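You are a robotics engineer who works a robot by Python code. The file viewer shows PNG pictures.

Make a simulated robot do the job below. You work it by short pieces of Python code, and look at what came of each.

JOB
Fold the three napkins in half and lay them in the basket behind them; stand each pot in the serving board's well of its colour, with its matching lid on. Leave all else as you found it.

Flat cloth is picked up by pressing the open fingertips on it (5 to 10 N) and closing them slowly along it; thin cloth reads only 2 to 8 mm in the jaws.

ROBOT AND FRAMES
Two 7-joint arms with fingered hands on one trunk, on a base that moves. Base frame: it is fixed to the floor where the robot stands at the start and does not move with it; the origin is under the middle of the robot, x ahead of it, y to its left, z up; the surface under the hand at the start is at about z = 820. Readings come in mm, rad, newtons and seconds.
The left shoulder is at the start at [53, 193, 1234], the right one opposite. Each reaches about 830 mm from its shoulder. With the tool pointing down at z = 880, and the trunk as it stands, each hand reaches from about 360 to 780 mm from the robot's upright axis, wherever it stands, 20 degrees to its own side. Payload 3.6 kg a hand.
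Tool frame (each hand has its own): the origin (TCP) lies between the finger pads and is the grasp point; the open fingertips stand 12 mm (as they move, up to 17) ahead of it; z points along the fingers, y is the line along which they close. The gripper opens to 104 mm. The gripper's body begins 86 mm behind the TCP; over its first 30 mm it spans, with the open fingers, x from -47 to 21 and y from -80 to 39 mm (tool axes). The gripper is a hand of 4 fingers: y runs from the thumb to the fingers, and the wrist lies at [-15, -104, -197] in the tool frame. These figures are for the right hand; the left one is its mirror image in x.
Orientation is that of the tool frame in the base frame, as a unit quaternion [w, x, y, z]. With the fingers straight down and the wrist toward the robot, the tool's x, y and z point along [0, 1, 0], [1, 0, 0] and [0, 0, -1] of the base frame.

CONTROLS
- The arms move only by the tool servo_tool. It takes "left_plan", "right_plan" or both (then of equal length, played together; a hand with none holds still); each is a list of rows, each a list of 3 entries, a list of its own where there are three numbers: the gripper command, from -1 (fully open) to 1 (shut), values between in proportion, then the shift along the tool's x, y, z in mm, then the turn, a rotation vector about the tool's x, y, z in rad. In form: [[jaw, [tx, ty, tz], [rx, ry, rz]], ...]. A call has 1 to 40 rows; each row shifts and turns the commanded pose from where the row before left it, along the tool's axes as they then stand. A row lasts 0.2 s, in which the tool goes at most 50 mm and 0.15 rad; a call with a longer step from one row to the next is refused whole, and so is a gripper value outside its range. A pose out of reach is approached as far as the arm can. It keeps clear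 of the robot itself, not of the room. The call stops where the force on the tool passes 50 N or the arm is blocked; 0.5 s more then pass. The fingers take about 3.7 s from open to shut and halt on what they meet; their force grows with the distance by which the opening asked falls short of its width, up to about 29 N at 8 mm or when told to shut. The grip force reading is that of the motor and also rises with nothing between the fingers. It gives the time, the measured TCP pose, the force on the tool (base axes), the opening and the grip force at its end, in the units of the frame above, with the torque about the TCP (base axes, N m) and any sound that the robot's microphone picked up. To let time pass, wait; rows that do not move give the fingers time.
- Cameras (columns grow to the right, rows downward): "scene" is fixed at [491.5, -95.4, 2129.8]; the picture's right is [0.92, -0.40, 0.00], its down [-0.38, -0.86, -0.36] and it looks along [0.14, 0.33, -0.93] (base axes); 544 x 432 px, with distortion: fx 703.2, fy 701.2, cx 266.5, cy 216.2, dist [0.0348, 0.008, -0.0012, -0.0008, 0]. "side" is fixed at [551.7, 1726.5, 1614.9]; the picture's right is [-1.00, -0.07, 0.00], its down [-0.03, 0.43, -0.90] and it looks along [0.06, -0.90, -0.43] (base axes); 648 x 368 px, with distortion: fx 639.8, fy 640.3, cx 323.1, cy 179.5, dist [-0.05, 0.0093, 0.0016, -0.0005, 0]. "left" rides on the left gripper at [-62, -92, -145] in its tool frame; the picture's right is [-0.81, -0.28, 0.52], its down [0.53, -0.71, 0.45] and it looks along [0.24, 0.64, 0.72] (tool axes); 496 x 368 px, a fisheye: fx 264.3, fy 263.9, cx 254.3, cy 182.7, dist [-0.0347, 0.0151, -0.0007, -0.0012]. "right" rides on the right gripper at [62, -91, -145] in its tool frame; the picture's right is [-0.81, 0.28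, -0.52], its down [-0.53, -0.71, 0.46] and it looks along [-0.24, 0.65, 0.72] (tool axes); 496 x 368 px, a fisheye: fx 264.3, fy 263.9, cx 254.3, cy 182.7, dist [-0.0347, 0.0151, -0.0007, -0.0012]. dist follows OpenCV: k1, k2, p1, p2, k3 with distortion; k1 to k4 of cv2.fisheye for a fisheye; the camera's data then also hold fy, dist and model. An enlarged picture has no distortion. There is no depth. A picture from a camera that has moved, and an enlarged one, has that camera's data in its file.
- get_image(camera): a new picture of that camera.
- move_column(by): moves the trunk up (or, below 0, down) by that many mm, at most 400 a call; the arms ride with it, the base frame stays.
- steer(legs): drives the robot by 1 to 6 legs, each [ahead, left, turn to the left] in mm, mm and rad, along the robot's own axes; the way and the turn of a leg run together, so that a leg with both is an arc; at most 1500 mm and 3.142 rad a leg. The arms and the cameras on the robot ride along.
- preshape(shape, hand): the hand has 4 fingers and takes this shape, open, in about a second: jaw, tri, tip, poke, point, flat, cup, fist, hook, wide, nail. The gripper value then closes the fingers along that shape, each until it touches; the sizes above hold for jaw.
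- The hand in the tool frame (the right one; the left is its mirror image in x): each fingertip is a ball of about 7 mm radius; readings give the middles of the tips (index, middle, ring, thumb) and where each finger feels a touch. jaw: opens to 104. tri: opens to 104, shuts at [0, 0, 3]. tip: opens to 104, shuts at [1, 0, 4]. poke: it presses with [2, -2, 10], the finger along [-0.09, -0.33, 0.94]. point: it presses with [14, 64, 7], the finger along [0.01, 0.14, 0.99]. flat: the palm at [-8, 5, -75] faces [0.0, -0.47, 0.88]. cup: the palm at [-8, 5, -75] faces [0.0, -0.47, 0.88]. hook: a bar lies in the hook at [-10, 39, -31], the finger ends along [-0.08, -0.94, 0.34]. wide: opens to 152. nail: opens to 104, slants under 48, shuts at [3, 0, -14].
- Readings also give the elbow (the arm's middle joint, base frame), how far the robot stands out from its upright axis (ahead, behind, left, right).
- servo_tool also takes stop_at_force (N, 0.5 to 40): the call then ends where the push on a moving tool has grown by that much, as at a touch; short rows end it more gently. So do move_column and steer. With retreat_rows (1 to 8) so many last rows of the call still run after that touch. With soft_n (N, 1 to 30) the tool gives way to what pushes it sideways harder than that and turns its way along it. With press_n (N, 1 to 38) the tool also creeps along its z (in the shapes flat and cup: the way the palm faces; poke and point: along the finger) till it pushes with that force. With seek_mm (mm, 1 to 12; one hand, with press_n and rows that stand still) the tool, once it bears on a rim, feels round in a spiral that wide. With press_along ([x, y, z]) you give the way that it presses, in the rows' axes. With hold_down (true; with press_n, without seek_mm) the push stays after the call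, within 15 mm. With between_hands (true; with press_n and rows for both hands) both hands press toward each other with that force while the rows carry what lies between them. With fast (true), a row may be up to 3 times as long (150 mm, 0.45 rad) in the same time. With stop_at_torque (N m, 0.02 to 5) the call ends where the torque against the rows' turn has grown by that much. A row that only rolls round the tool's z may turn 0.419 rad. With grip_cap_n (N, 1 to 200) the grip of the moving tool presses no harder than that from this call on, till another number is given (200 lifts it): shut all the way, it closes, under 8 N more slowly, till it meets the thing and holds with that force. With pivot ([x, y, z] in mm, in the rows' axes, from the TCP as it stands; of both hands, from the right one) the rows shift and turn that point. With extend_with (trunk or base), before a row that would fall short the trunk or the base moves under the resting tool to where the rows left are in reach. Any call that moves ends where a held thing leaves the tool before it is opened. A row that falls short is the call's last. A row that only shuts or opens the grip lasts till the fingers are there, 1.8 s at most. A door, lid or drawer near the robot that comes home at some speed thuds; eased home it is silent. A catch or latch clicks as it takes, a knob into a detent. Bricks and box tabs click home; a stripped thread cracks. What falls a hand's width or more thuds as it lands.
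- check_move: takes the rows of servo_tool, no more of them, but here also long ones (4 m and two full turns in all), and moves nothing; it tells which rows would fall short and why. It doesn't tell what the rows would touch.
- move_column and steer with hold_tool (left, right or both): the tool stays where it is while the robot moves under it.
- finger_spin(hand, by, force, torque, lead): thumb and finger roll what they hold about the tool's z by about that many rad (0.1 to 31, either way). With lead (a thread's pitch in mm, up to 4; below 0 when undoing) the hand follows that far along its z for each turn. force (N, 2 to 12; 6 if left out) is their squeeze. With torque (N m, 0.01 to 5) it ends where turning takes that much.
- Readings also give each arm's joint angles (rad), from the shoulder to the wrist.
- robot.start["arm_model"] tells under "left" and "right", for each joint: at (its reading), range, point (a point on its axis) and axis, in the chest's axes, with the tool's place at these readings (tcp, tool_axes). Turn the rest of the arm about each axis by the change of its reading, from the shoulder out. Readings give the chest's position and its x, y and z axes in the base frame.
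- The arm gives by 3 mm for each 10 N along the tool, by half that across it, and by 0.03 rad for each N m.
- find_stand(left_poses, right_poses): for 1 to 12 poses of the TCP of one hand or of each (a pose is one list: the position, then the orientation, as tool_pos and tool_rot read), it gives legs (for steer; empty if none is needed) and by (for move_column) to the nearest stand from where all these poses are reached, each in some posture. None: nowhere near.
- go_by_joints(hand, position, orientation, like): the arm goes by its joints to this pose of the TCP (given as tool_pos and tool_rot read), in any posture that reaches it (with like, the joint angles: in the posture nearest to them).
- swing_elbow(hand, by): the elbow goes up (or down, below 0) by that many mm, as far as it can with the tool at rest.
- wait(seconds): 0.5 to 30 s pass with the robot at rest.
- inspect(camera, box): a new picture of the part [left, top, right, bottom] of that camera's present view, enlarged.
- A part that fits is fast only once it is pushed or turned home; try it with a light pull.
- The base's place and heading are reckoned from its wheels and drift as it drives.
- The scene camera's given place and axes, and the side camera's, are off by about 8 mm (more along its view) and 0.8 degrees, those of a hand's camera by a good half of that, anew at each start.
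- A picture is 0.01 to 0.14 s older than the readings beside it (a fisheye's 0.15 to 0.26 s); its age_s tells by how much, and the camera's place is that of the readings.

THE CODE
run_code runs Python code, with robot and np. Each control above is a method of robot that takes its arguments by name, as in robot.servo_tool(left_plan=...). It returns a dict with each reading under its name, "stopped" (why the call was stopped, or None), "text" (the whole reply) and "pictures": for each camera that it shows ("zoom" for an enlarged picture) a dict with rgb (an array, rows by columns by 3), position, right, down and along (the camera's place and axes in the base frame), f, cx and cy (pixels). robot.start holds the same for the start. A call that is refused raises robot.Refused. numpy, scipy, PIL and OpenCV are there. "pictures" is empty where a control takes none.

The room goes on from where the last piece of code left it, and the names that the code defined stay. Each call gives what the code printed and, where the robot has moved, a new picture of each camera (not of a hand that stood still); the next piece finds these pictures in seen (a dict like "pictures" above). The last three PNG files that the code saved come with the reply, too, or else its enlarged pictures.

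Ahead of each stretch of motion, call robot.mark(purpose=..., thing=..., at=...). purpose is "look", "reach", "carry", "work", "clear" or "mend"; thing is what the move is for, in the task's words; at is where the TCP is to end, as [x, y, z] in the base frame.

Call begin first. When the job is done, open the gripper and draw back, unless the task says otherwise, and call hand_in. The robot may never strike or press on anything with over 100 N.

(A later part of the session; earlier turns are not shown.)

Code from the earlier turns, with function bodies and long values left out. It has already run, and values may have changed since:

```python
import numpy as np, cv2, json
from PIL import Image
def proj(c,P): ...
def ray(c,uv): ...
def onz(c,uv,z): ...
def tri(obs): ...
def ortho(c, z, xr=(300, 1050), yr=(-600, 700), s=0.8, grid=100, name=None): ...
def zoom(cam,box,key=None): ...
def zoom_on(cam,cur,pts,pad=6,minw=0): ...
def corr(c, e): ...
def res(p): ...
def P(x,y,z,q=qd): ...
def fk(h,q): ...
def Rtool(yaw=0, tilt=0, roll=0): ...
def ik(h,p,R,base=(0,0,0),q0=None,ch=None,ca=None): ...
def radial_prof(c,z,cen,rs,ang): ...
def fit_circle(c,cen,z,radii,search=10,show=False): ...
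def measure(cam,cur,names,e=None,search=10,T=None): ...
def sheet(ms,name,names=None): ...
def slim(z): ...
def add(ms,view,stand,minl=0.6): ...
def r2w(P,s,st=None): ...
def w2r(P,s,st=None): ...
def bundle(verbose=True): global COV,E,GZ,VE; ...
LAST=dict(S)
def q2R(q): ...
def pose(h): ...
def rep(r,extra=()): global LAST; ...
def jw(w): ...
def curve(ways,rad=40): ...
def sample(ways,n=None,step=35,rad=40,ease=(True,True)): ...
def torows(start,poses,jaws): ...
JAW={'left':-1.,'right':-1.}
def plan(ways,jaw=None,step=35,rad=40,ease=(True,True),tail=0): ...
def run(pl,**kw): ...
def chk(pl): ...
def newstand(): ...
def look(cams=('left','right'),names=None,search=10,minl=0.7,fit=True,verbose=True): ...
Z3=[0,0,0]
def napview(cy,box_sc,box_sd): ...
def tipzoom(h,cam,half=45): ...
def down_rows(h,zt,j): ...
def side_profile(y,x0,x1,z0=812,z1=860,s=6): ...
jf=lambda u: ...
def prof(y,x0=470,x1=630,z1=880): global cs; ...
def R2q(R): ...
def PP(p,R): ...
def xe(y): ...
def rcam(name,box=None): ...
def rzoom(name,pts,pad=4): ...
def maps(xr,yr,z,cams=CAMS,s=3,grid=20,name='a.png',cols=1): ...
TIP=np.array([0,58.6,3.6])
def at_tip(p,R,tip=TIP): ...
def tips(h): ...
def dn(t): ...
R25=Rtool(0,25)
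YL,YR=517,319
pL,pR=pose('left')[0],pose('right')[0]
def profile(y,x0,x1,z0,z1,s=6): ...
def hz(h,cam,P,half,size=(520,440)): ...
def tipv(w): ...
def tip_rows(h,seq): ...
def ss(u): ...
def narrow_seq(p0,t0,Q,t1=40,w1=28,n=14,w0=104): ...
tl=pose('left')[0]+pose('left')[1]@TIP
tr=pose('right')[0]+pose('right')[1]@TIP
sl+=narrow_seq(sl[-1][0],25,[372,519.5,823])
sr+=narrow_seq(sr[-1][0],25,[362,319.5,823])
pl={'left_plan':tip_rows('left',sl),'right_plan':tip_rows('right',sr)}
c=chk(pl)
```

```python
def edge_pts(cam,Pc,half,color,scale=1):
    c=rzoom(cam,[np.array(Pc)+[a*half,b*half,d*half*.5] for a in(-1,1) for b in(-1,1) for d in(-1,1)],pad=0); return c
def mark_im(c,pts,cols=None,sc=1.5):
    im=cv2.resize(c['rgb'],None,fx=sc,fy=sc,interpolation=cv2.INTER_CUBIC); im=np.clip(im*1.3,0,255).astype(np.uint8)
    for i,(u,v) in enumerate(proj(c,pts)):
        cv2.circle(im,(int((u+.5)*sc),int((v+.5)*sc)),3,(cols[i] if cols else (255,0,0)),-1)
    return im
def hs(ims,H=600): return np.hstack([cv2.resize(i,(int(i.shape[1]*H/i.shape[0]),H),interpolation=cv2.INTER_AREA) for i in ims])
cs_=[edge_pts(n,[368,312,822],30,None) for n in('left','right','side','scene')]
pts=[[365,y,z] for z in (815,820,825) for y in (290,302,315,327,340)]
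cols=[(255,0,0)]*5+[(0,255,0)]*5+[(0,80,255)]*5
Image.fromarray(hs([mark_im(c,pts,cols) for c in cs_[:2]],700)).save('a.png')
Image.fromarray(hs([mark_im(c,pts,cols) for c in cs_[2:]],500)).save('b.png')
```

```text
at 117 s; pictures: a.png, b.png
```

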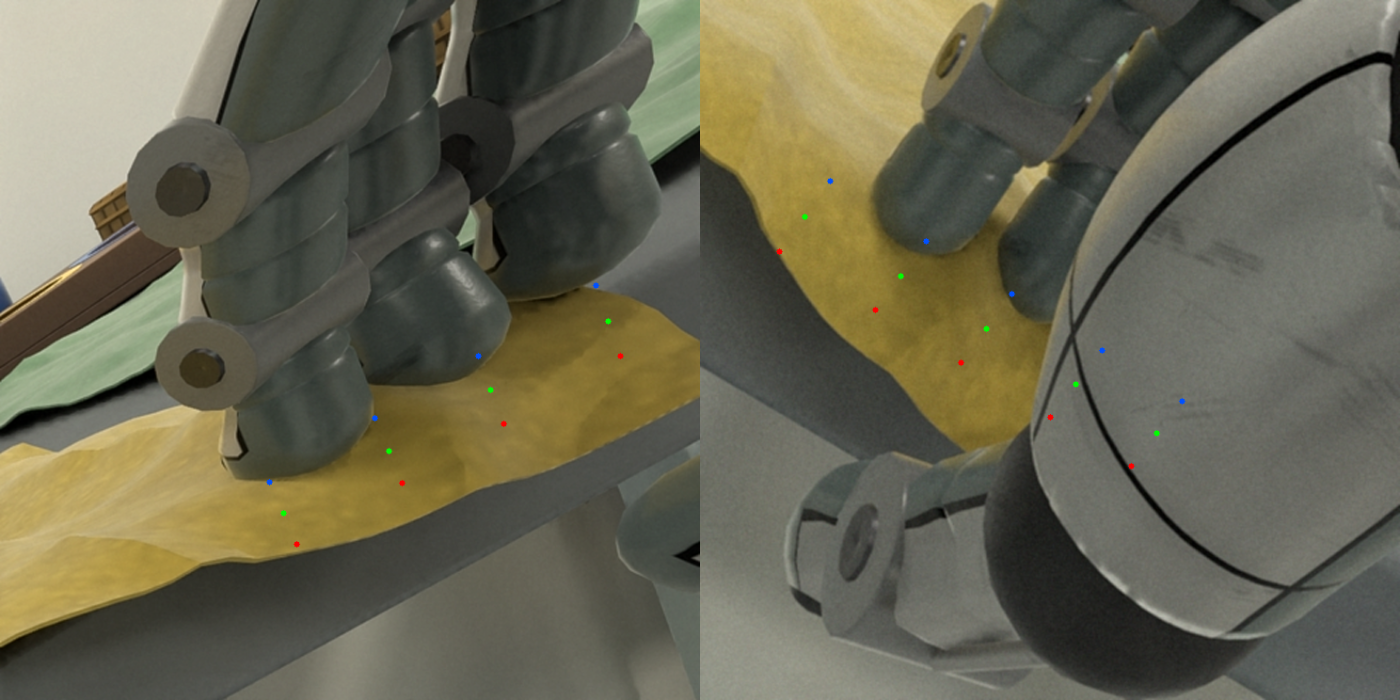

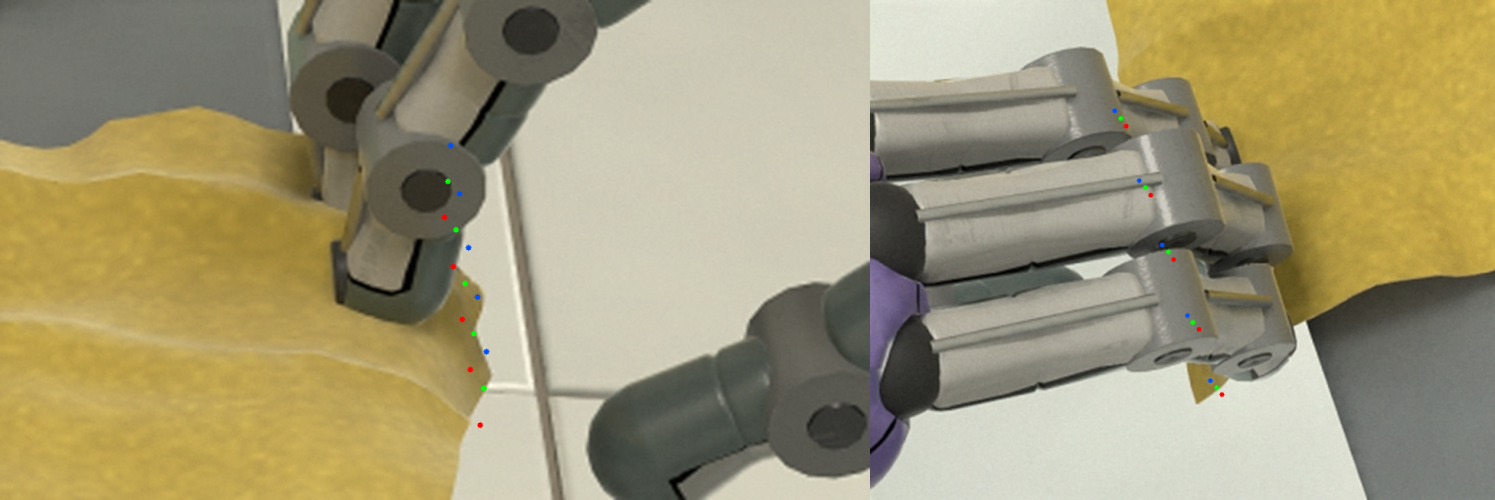

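```python
def thv(w): return np.array([0,-min(w/2+7.5,59),2.8])
def key_rows(h,keys):
    """keys: list of (n rows, kind, position, tilt, opening); kind 'f' fingertips, 't' thumb, 'c' TCP. TCP is interpolated."""
    p0,R0=pose(h); t0=np.degrees(np.arcsin(R0[0,2])); w0=104*(1-JAW[h])/2; ps=[];js=[]
    for n,kind,p,t,w in keys:
        v={'f':tipv(w),'t':thv(w),'c':np.zeros(3)}[kind]; p1=np.array(p,float)-Rtool(0,t)@v
        for k in range(1,n+1):
            u=k/n; ps.append((p0+(p1-p0)*u,Rtool(0,t0+(t-t0)*u))); js.append(jw(w0+(w-w0)*u))
        p0,t0,w0=p1,t,w
    return torows(pose(h),ps,js)
robot.mark(purpose='work',thing='yellow napkin',at=[365,318,822])
rr=key_rows('right',[(4,'t',[347,318.5,796],55,34),(3,'t',[361,318,796],55,34),(4,'t',[359.5,318,808],55,20)])
rl=key_rows('left',[(4,'f',[384,519,856],40,44),(4,'f',[425,515,856],40,62),(3,'f',[428,515,846],40,62)])
pl={'left_plan':rl,'right_plan':rr}
c=chk(pl)
if 'every row' in c['text']:
    r=run(pl); print(tips('left'),tips('right'))
    maps((340,480),(270,570),823,cams=['scene','side'],s=3.5,grid=10)
    cs_=[edge_pts(n,[365,315,822],26,None) for n in('left','right','side')]
    pts=[[360,y,z] for z in (815,820,825) for y in (290,302,315,327,340)]
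    Image.fromarray(hs([mark_im(c,pts,cols) for c in cs_],520)).save('b.png')
```

```text
check: every row is in reach
left fingertips at the last pose, as now bent (base frame): [[415.0, 509.0, 835.0], [415.0, 526.0, 835.0], [413.0, 542.0, 838.0], [382.0, 515.0, 808.0]]
right fingertips at the last pose, as now bent (base frame): [[382.0, 324.0, 838.0], [383.0, 307.0, 839.0], [381.0, 291.0, 841.0], [357.0, 318.0, 804.0]]
t 119.9 stopped: None | base [-16.4, 304.0, -0.005]
  left [396.4, 514.4, 824.1] z [ 0.644  0.001 -0.765] y [ 0.765 -0.002  0.644] F [0.1, -0.1, 0.4] w 60.9 g 0.0
  right [367.2, 318.6, 824.0] z [ 0.82   0.002 -0.572] y [ 0.572 -0.003  0.82 ] F [-0.3, 0.3, -0.3] w 20.2 g 0.0
   left joints allow a turn about the tool's z of [1.222, -0.175]
   right joints allow a turn about the tool's z of [1.222, -3.491]
[[427.9 509.  845. ]
 [428.  525.4 845.5]
 [425.3 542.3 848.4]
 [368.5 514.5 796.4]] [[379.  324.9 835.5]
 [380.4 307.5 837.1]
 [376.5 291.8 836.8]
 [360.6 318.  809.8]]
at 120 s; pictures: scene, right, left, side, a.png, b.png
```

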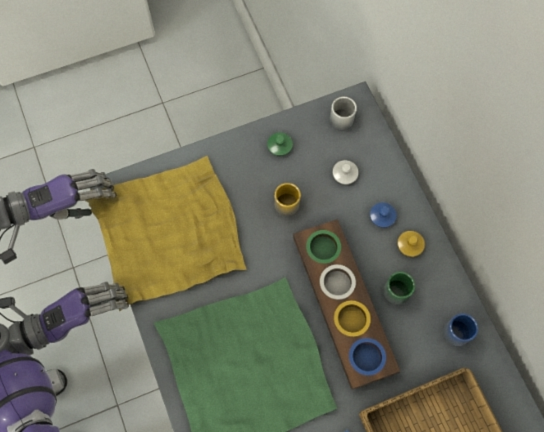

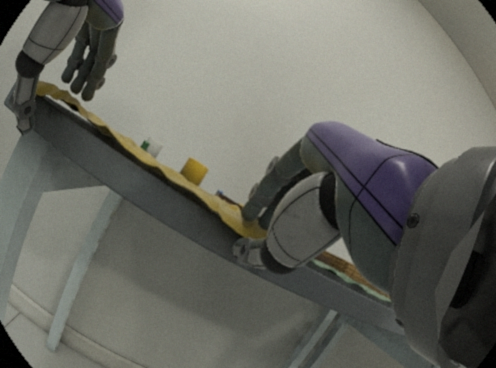

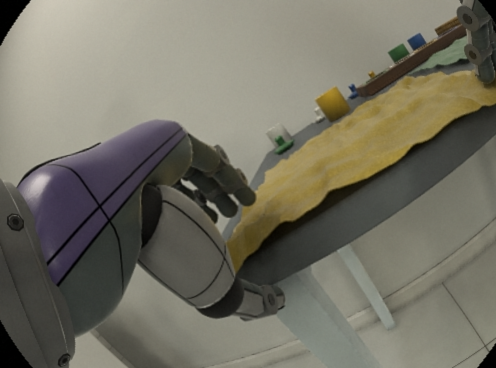

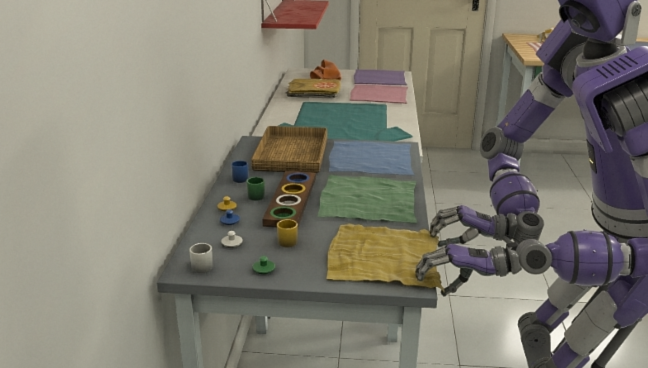

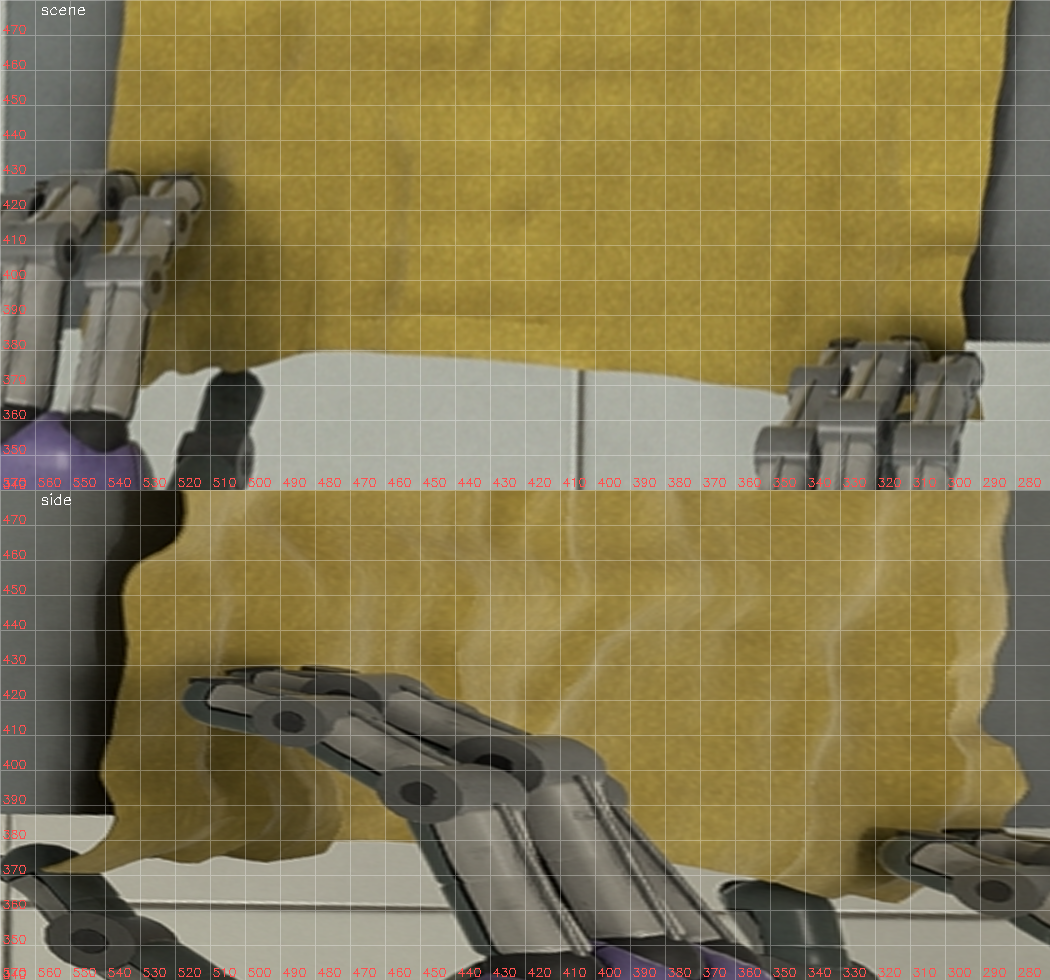

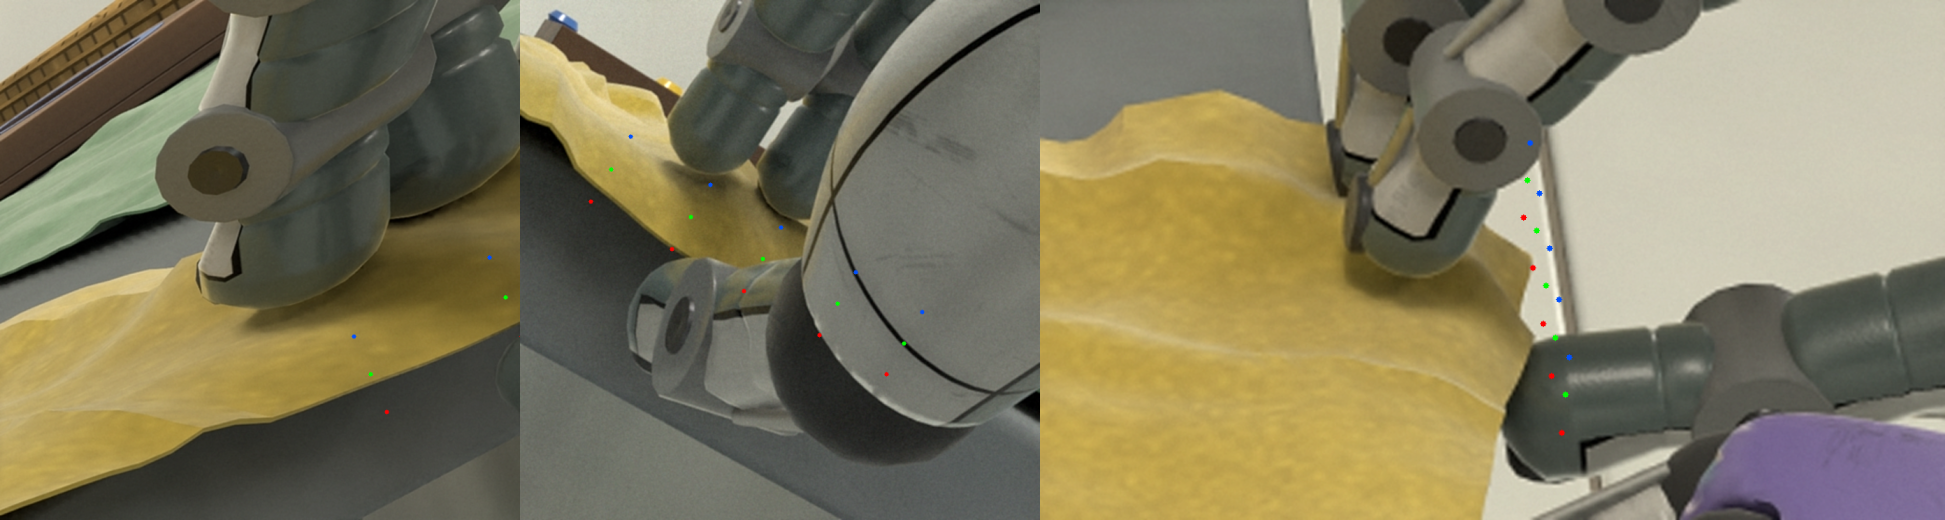

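```python
robot.mark(purpose='work',thing='yellow napkin',at=[368,419,824])
rl=key_rows('left',[(6,'t',[372,519,798],55,32),(4,'t',[373,519,809],55,20)])
rr=key_rows('right',[(3,'c',[362,318,823.8],55,0)]); rr=[[1.]+x[1:] for x in rr]+[[1.,Z3,Z3]]*7
pl={'left_plan':rl,'right_plan':rr}
r=run(pl,grip_cap_n=8); print(tips('left'),tips('right'),r['right_fingertips'])
cs_=[edge_pts(n,[362,315,822],24,None) for n in('right','side')]
Image.fromarray(hs([mark_im(c,[[0,0,0]]) for c in cs_],520)).save('a.png')
cs_=[edge_pts(n,[373,520,820],26,None) for n in('left','right','side')]
pts=[[373,y,z] for z in (815,820,825) for y in (495,507,520,532,545)]
Image.fromarray(hs([mark_im(c,pts,cols) for c in cs_],520)).save('b.png')
```

```text
t 122.5 stopped: None | base [-16.5, 304.0, -0.005]
  left [381.0, 519.1, 825.3] z [ 0.816 -0.    -0.578] y [ 0.577 -0.006  0.816] F [0.1, -0.1, 0.1] w 23.1 g 7.3
  right [362.1, 317.4, 824.4] z [ 0.818 -0.002 -0.575] y [0.575 0.003 0.818] F [-0.4, 0.3, -0.1] w 0.0 g 3.2
   left joints allow a turn about the tool's z of [1.571, 0.0]
   right joints allow a turn about the tool's z of [1.92, -3.316]
[[393.8 513.2 836. ]
 [393.  530.  836.2]
 [391.3 546.1 840.3]
 [371.5 519.7 808.5]] [[368.2 323.5 825.5]
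 [366.8 305.6 823.1]
 [364.3 289.8 826.5]
 [361.  317.7 817.6]] [[6.1, 4.4, 4.4], [-11.8, 1.6, 4.6], [-27.6, 2.9, 0.7], [0.3, -6.2, 3.0]]
at 122 s; pictures: scene, right, left, side, a.png, b.png
```

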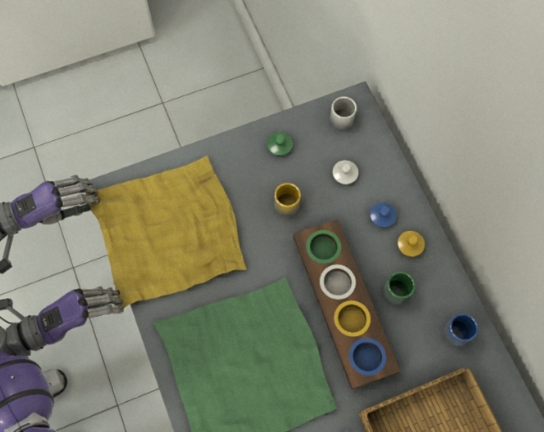

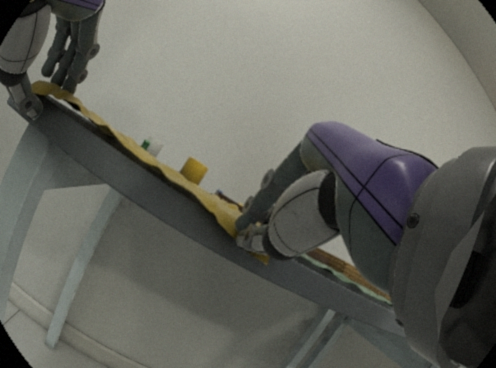

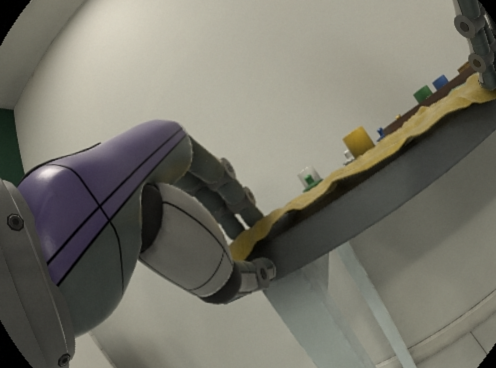

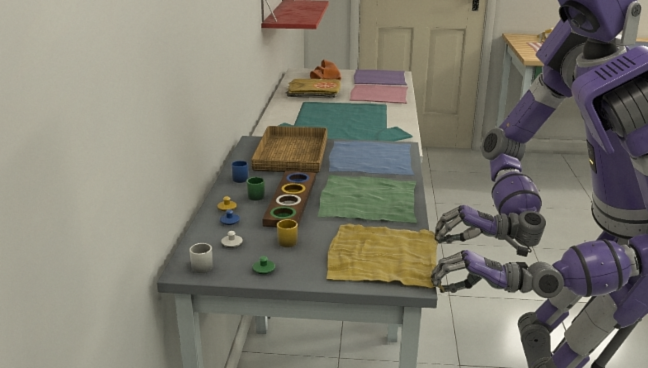

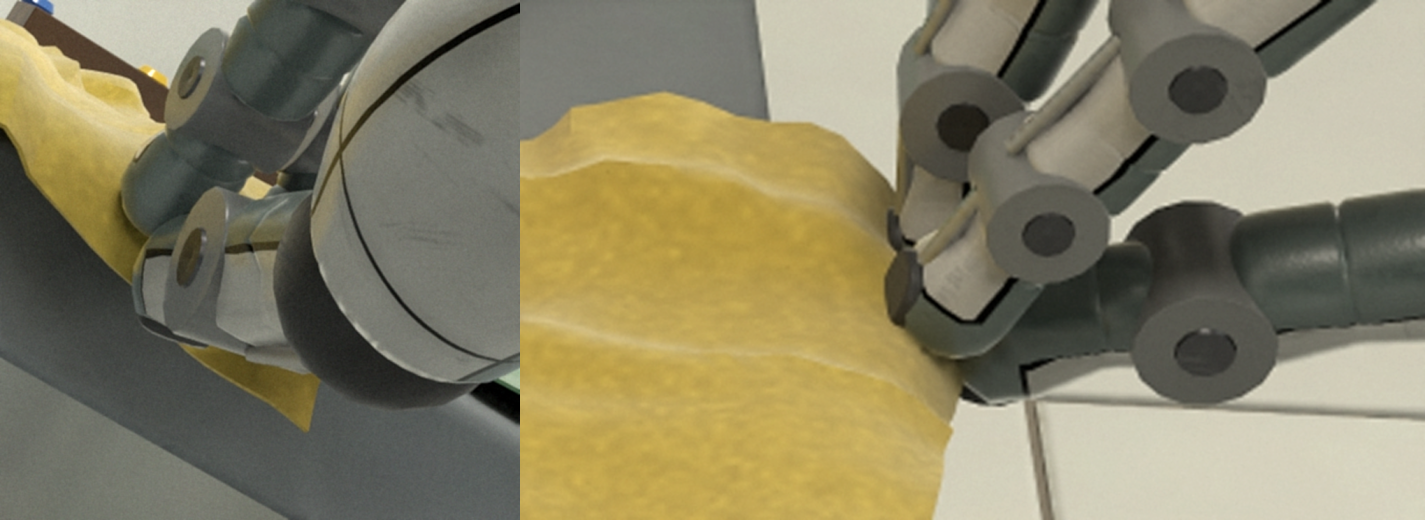

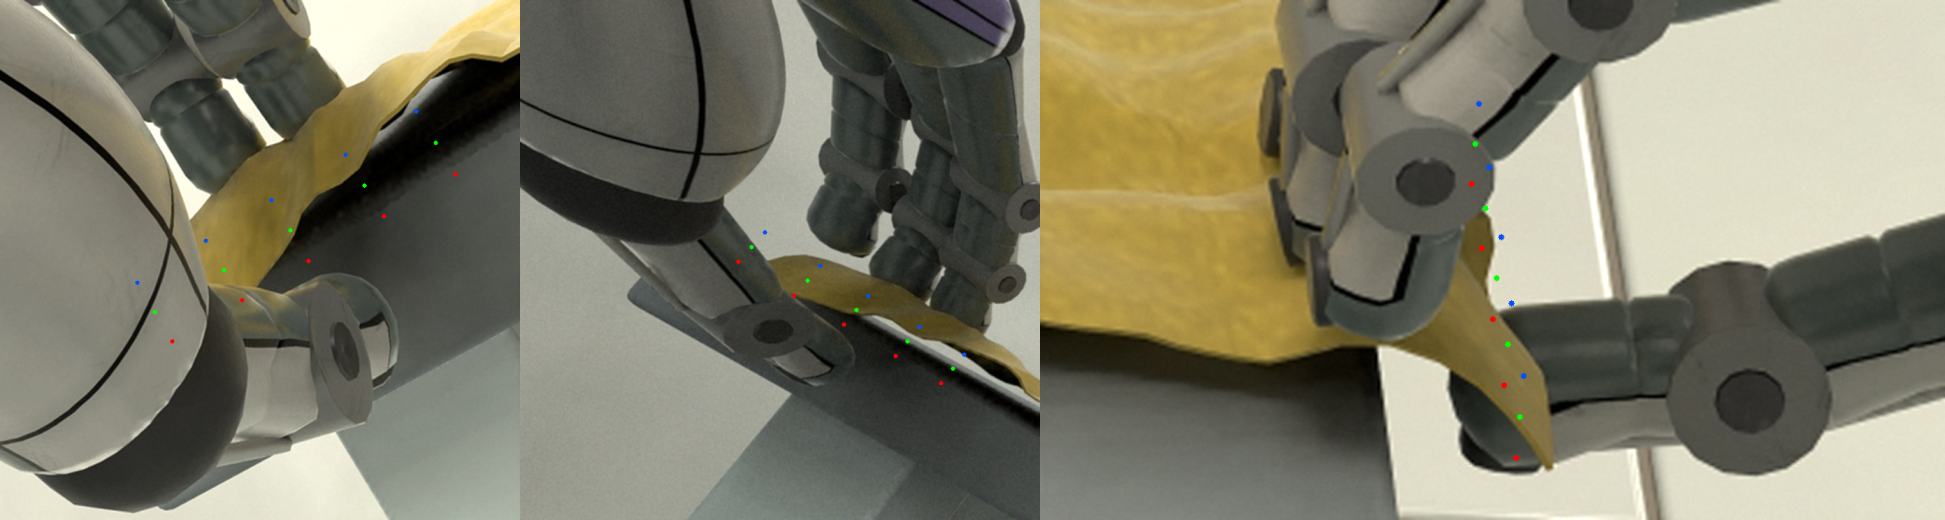

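```python
print(robot.get_image(camera='left').keys())
robot.mark(purpose='work',thing='yellow napkin',at=[383,519,832])
rl=key_rows('left',[(2,'t',[376,519.5,811],60,27),(4,'t',[378.5,519.5,825],65,27)])
rr=key_rows('right',[(6,'c',[358,318,828],55,30)])
pl={'left_plan':rl,'right_plan':rr}
c=chk(pl)
if 'every row' in c['text']:
    r=run(pl); print(tips('left'),tips('right'))
    cs_=[edge_pts(n,[378,520,830],26,None) for n in('left','right','side')]
    pts=[[378,y,z] for z in (830,835,840) for y in (495,507,520,532,545)]
    Image.fromarray(hs([mark_im(c,pts,cols) for c in cs_],520)).save('b.png')
```

```text
dict_keys(['stopped', 'text', 'taken', 'pictures'])
check: every row is in reach
left fingertips at the last pose, as now bent (base frame): [[395.0, 514.0, 858.0], [395.0, 531.0, 858.0], [392.0, 547.0, 861.0], [379.0, 520.0, 827.0]]
right fingertips at the last pose, as now bent (base frame): [[364.0, 324.0, 829.0], [363.0, 307.0, 827.0], [361.0, 291.0, 830.0], [357.0, 318.0, 821.0]]
t 124.2 stopped: None | base [-16.5, 304.0, -0.005]
  left [384.5, 520.2, 845.4] z [ 0.907  0.001 -0.421] y [ 0.421 -0.001  0.907] F [0.1, -0.1, 0.2] w 26.9 g 0.0
  right [358.6, 318.1, 827.5] z [ 0.82   0.002 -0.572] y [ 0.572 -0.003  0.82 ] F [-0.4, 0.4, -0.2] w 29.2 g 0.1
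   left joints allow a turn about the tool's z of [1.745, 0.0]
   right joints allow a turn about the tool's z of [1.92, -3.316]
[[397.4 514.2 863.3]
 [397.1 531.4 862.9]
 [393.7 547.  864.9]
 [378.8 520.2 825.5]] [[374.6 324.5 843.1]
 [374.  307.4 843.2]
 [372.1 290.2 845.4]
 [348.  317.3 807.6]]
at 124 s; pictures: scene, right, left, side, b.png
```

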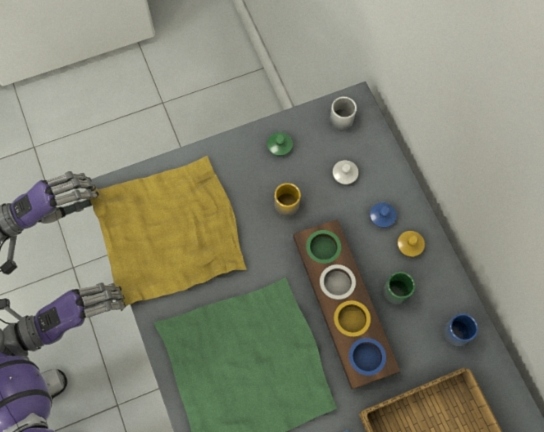

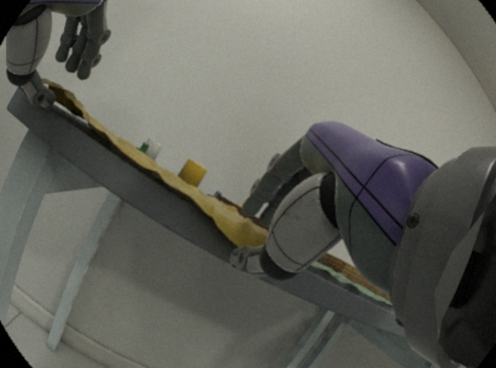

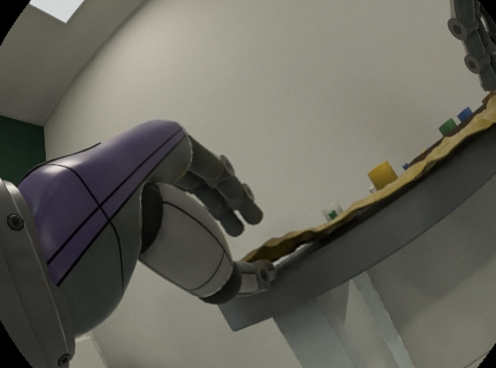

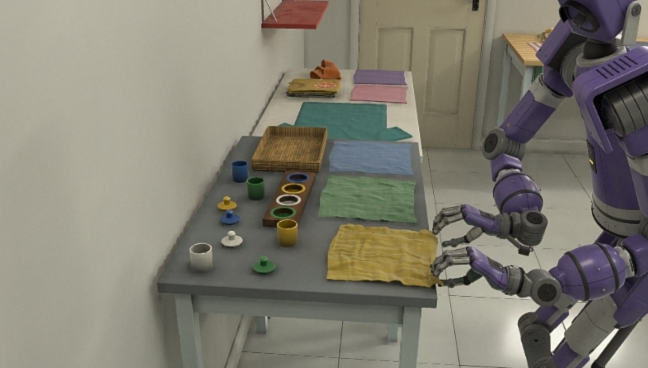

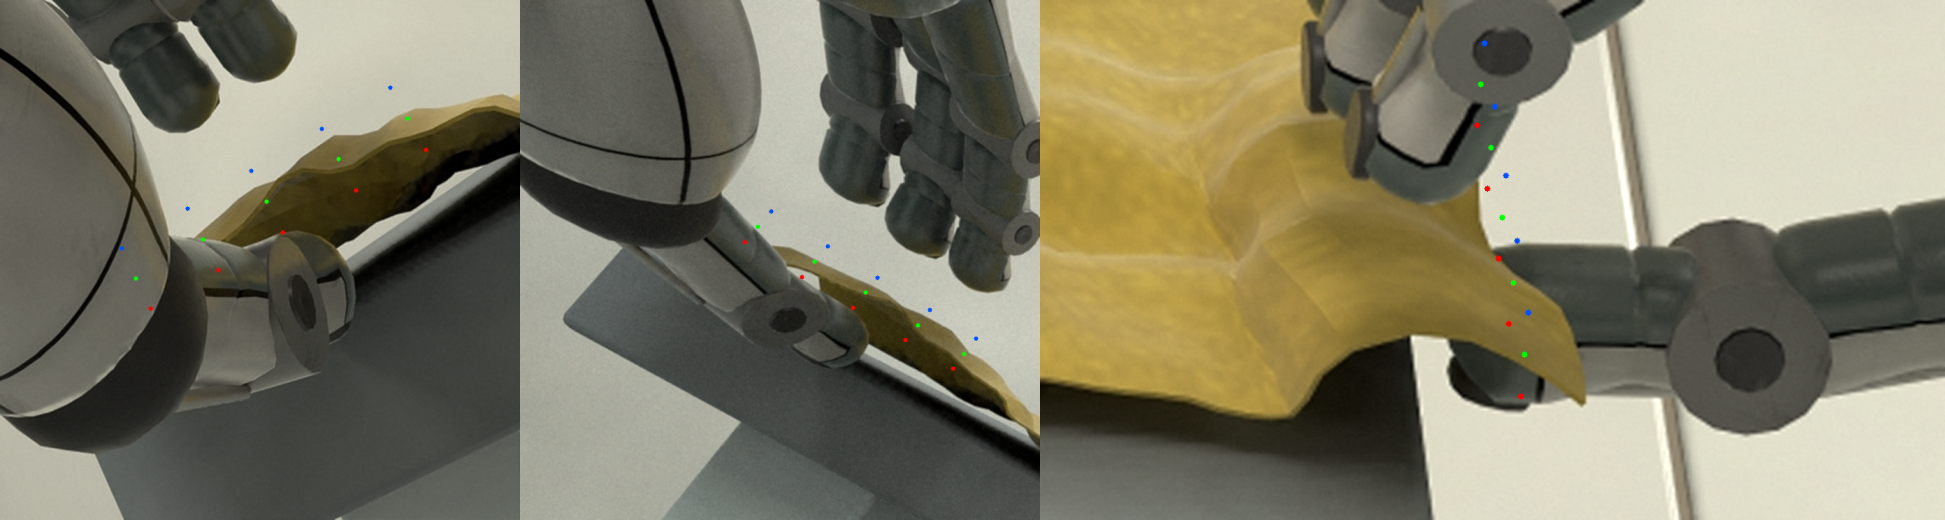

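```python
rl=key_rows('left',[(2,'t',[380,520,831],65,27),(4,'t',[391,520,831],65,27)])
r=run({'left_plan':rl}); print(tips('left'))
cs_=[edge_pts(n,[386,520,836],26,None) for n in('left','right','side')]
pts=[[380,y,z] for z in (835,840,845) for y in (495,507,520,532,545)]
Image.fromarray(hs([mark_im(c,pts,cols) for c in cs_],520)).save('b.png')
```

```text
t 125.6 stopped: None | base [-16.5, 304.0, -0.005]
  left [397.5, 519.4, 850.8] z [ 0.906  0.003 -0.423] y [ 0.423 -0.     0.906] F [0.1, -0.1, 0.4] w 26.9 g 0.0
  right [358.7, 318.0, 827.5] z [ 0.82   0.001 -0.572] y [ 0.572 -0.004  0.82 ] F [-0.3, 0.3, -0.3] w 29.8 g 0.0
   left joints allow a turn about the tool's z of [1.745, 0.0]
[[410.5 513.4 868.7]
 [410.1 530.6 868.3]
 [406.7 546.2 870.2]
 [391.7 519.4 830.9]]
at 126 s; pictures: scene, left, side, b.png
```

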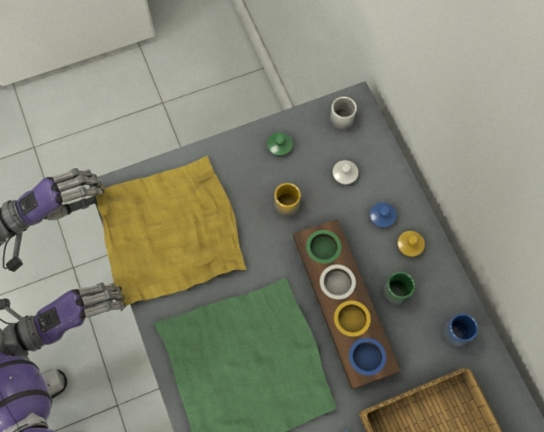

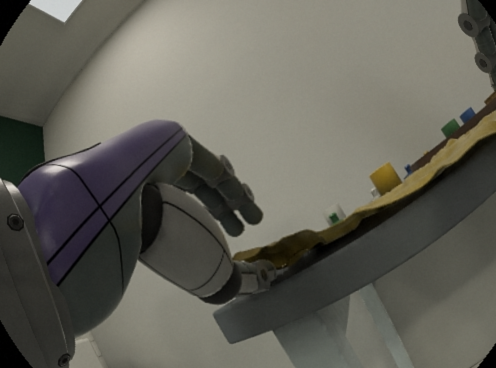

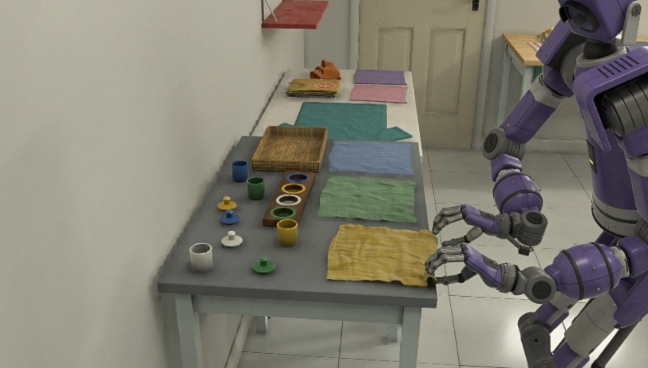

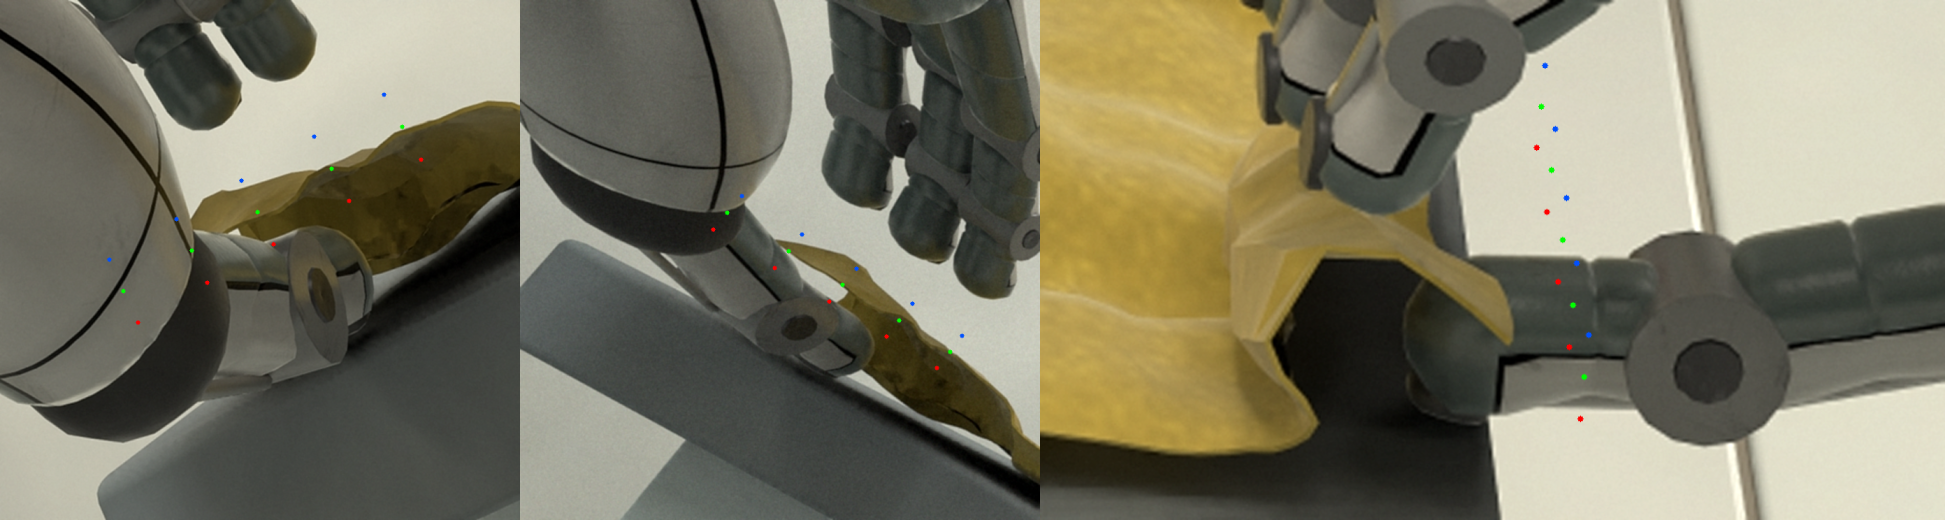

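```python
rl=key_rows('left',[(6,'c',[393,519.5,841.5],65,0)])+[[1.,Z3,Z3]]*3
r=run({'left_plan':rl},grip_cap_n=8); print(tips('left'),r['left_fingertips'])
cs_=[edge_pts(n,[392,520,838],24,None) for n in('left','right','side')]
Image.fromarray(hs([mark_im(c,[[0,0,0]]) for c in cs_],520)).save('b.png')
```

```text
t 127.9 stopped: None | base [-16.5, 304.0, -0.005]
  left [393.4, 519.8, 841.7] z [ 0.905 -0.002 -0.425] y [0.425 0.008 0.905] F [0.1, -0.2, 0.4] w 0.0 g 8.3
  right [358.7, 318.0, 827.5] z [ 0.82   0.001 -0.572] y [ 0.572 -0.004  0.82 ] F [-0.4, 0.3, -0.2] w 29.8 g 0.1
   left_mean force [0.13, -0.19, 0.44]
   right_mean force [-0.41, 0.24, -0.17]
   left joints allow a turn about the tool's z of [1.745, 0.0]
[[397.8 513.  842.9]
 [398.4 530.8 840.8]
 [393.  547.6 841.2]
 [393.4 520.  833.2]] [[-6.8, 2.9, 3.5], [11.0, 1.4, 4.9], [27.8, -0.4, -0.2], [0.3, -7.7, 3.6]]
at 129 s; pictures: scene, left, side, b.png
```

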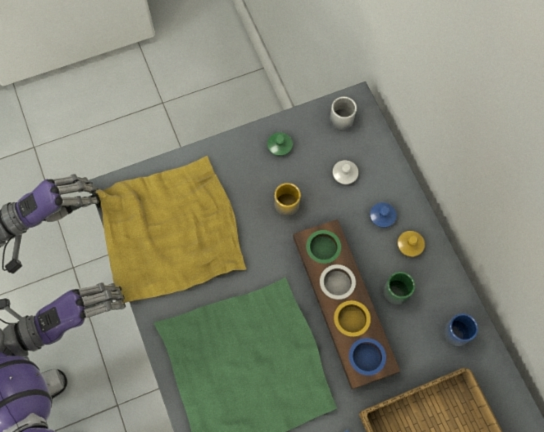

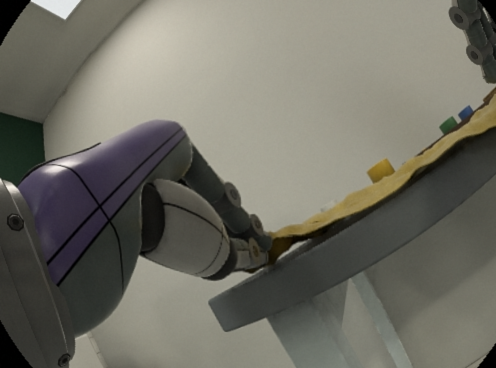

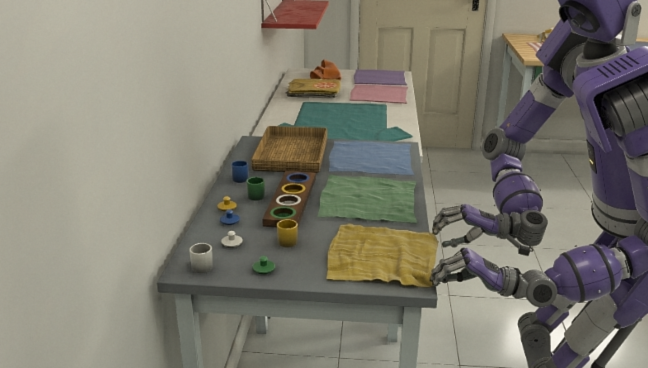

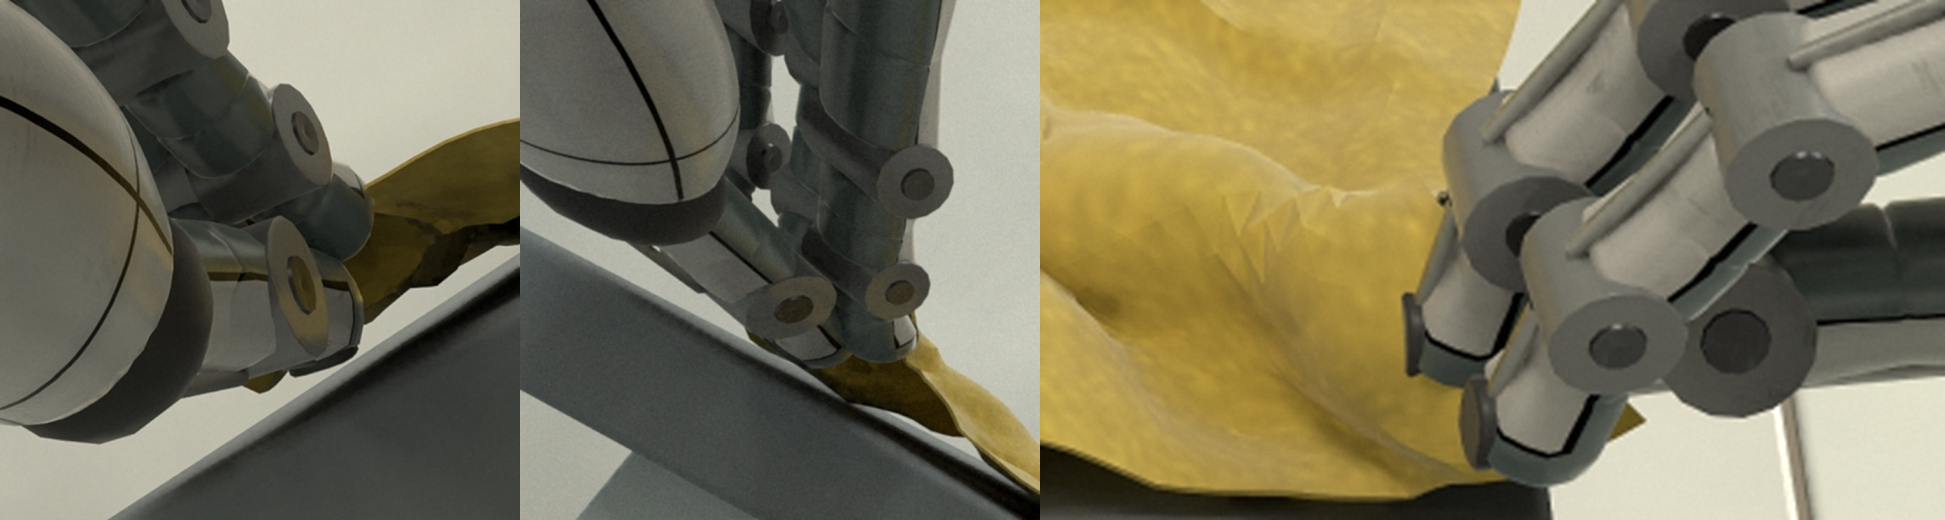

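```python
rl=key_rows('left',[(5,'c',[372,519.5,858],65,0)])
r=run({'left_plan':rl}); print(tips('left'),r['left_fingertips'])
cs_=[edge_pts(n,[382,520,842],34,None) for n in('left','right','side')]
Image.fromarray(hs([mark_im(c,[[0,0,0]]) for c in cs_],520)).save('b.png')
```

```text
t 130.3 stopped: None | base [-16.5, 304.0, -0.005]
  left [371.1, 520.1, 858.0] z [ 0.906  0.003 -0.423] y [ 0.423 -0.     0.906] F [0.4, -0.3, 0.1] w 0.0 g 8.5
  right [358.6, 318.0, 827.5] z [ 0.82   0.001 -0.572] y [ 0.572 -0.004  0.82 ] F [-0.4, 0.2, -0.1] w 29.8 g 0.1
   left joints allow a turn about the tool's z of [1.745, 0.0]
[[372.5 513.8 854.9]
 [376.1 531.1 857.2]
 [370.7 547.9 857.8]
 [371.5 522.  849.7]] [[-6.3, -2.2, 2.6], [11.0, 1.4, 4.9], [27.8, -0.4, -0.2], [1.9, -7.3, 3.9]]
at 130 s; pictures: scene, left, side, b.png
```

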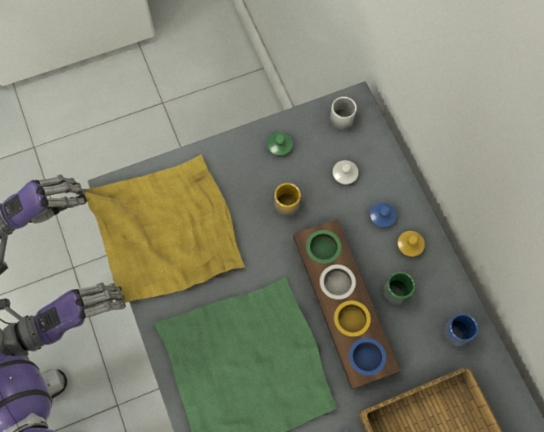

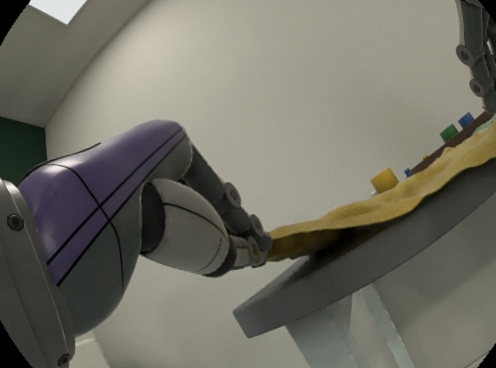

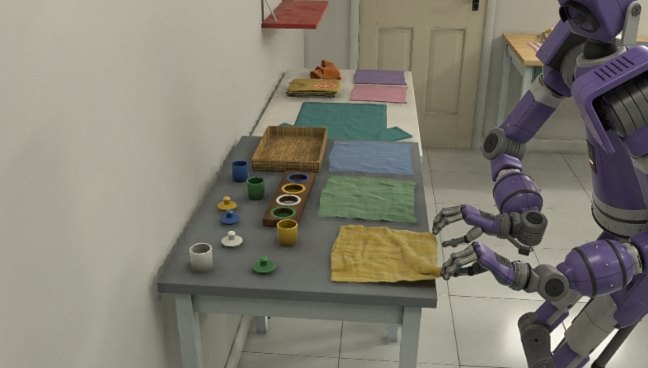

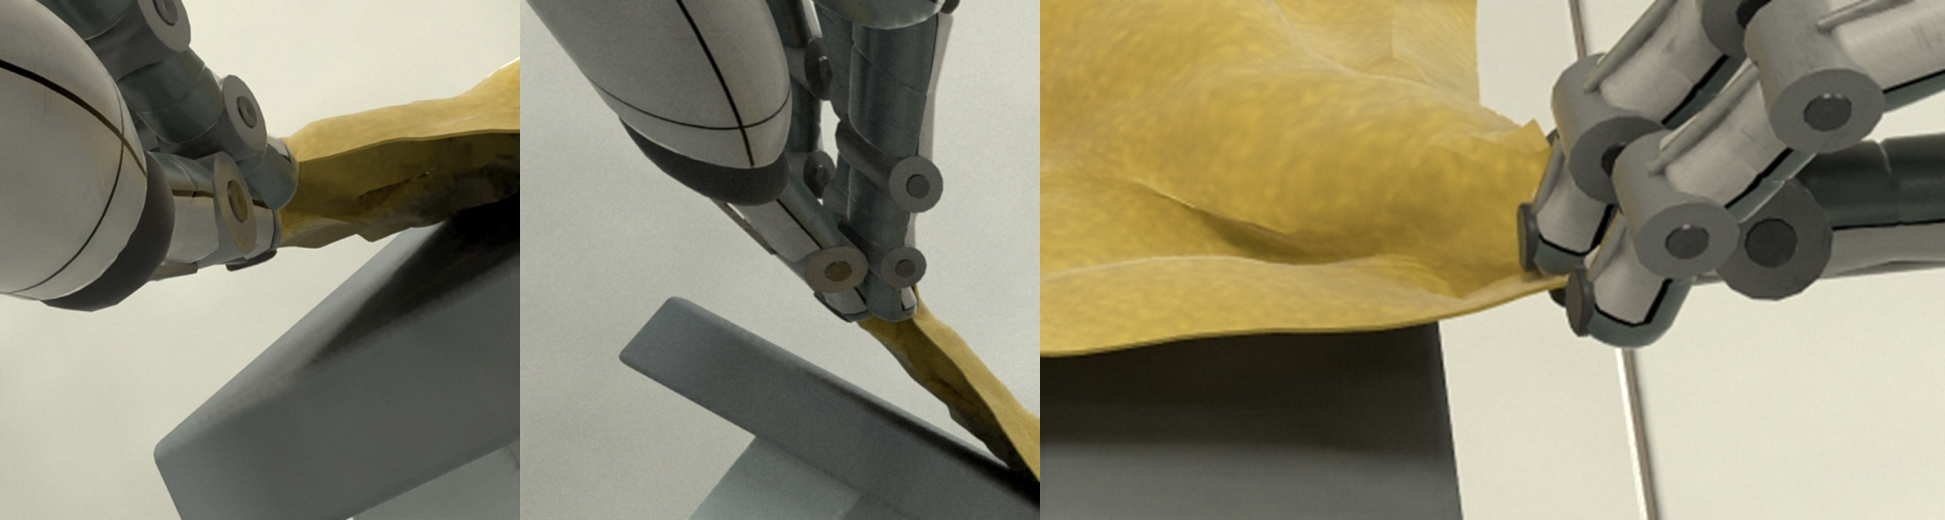

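```python
cs_=[edge_pts(n,[374,525,853],16,None) for n in('left','right','scene')]
Image.fromarray(hs([mark_im(c,[[0,0,0]]) for c in cs_],520)).save('a.png')
cs_=[edge_pts(n,[365,315,818],28,None) for n in('left','right','side')]
pts=[[362,y,z] for z in (810,815,820) for y in (290,302,315,327,340)]
Image.fromarray(hs([mark_im(c,pts,cols) for c in cs_],520)).save('b.png')
maps((340,660),(260,580),823,cams=['scene','side'],s=2.2,grid=20,name='c.png',cols=2)
```

```text
at 130 s; pictures: a.png, b.png, c.png
```

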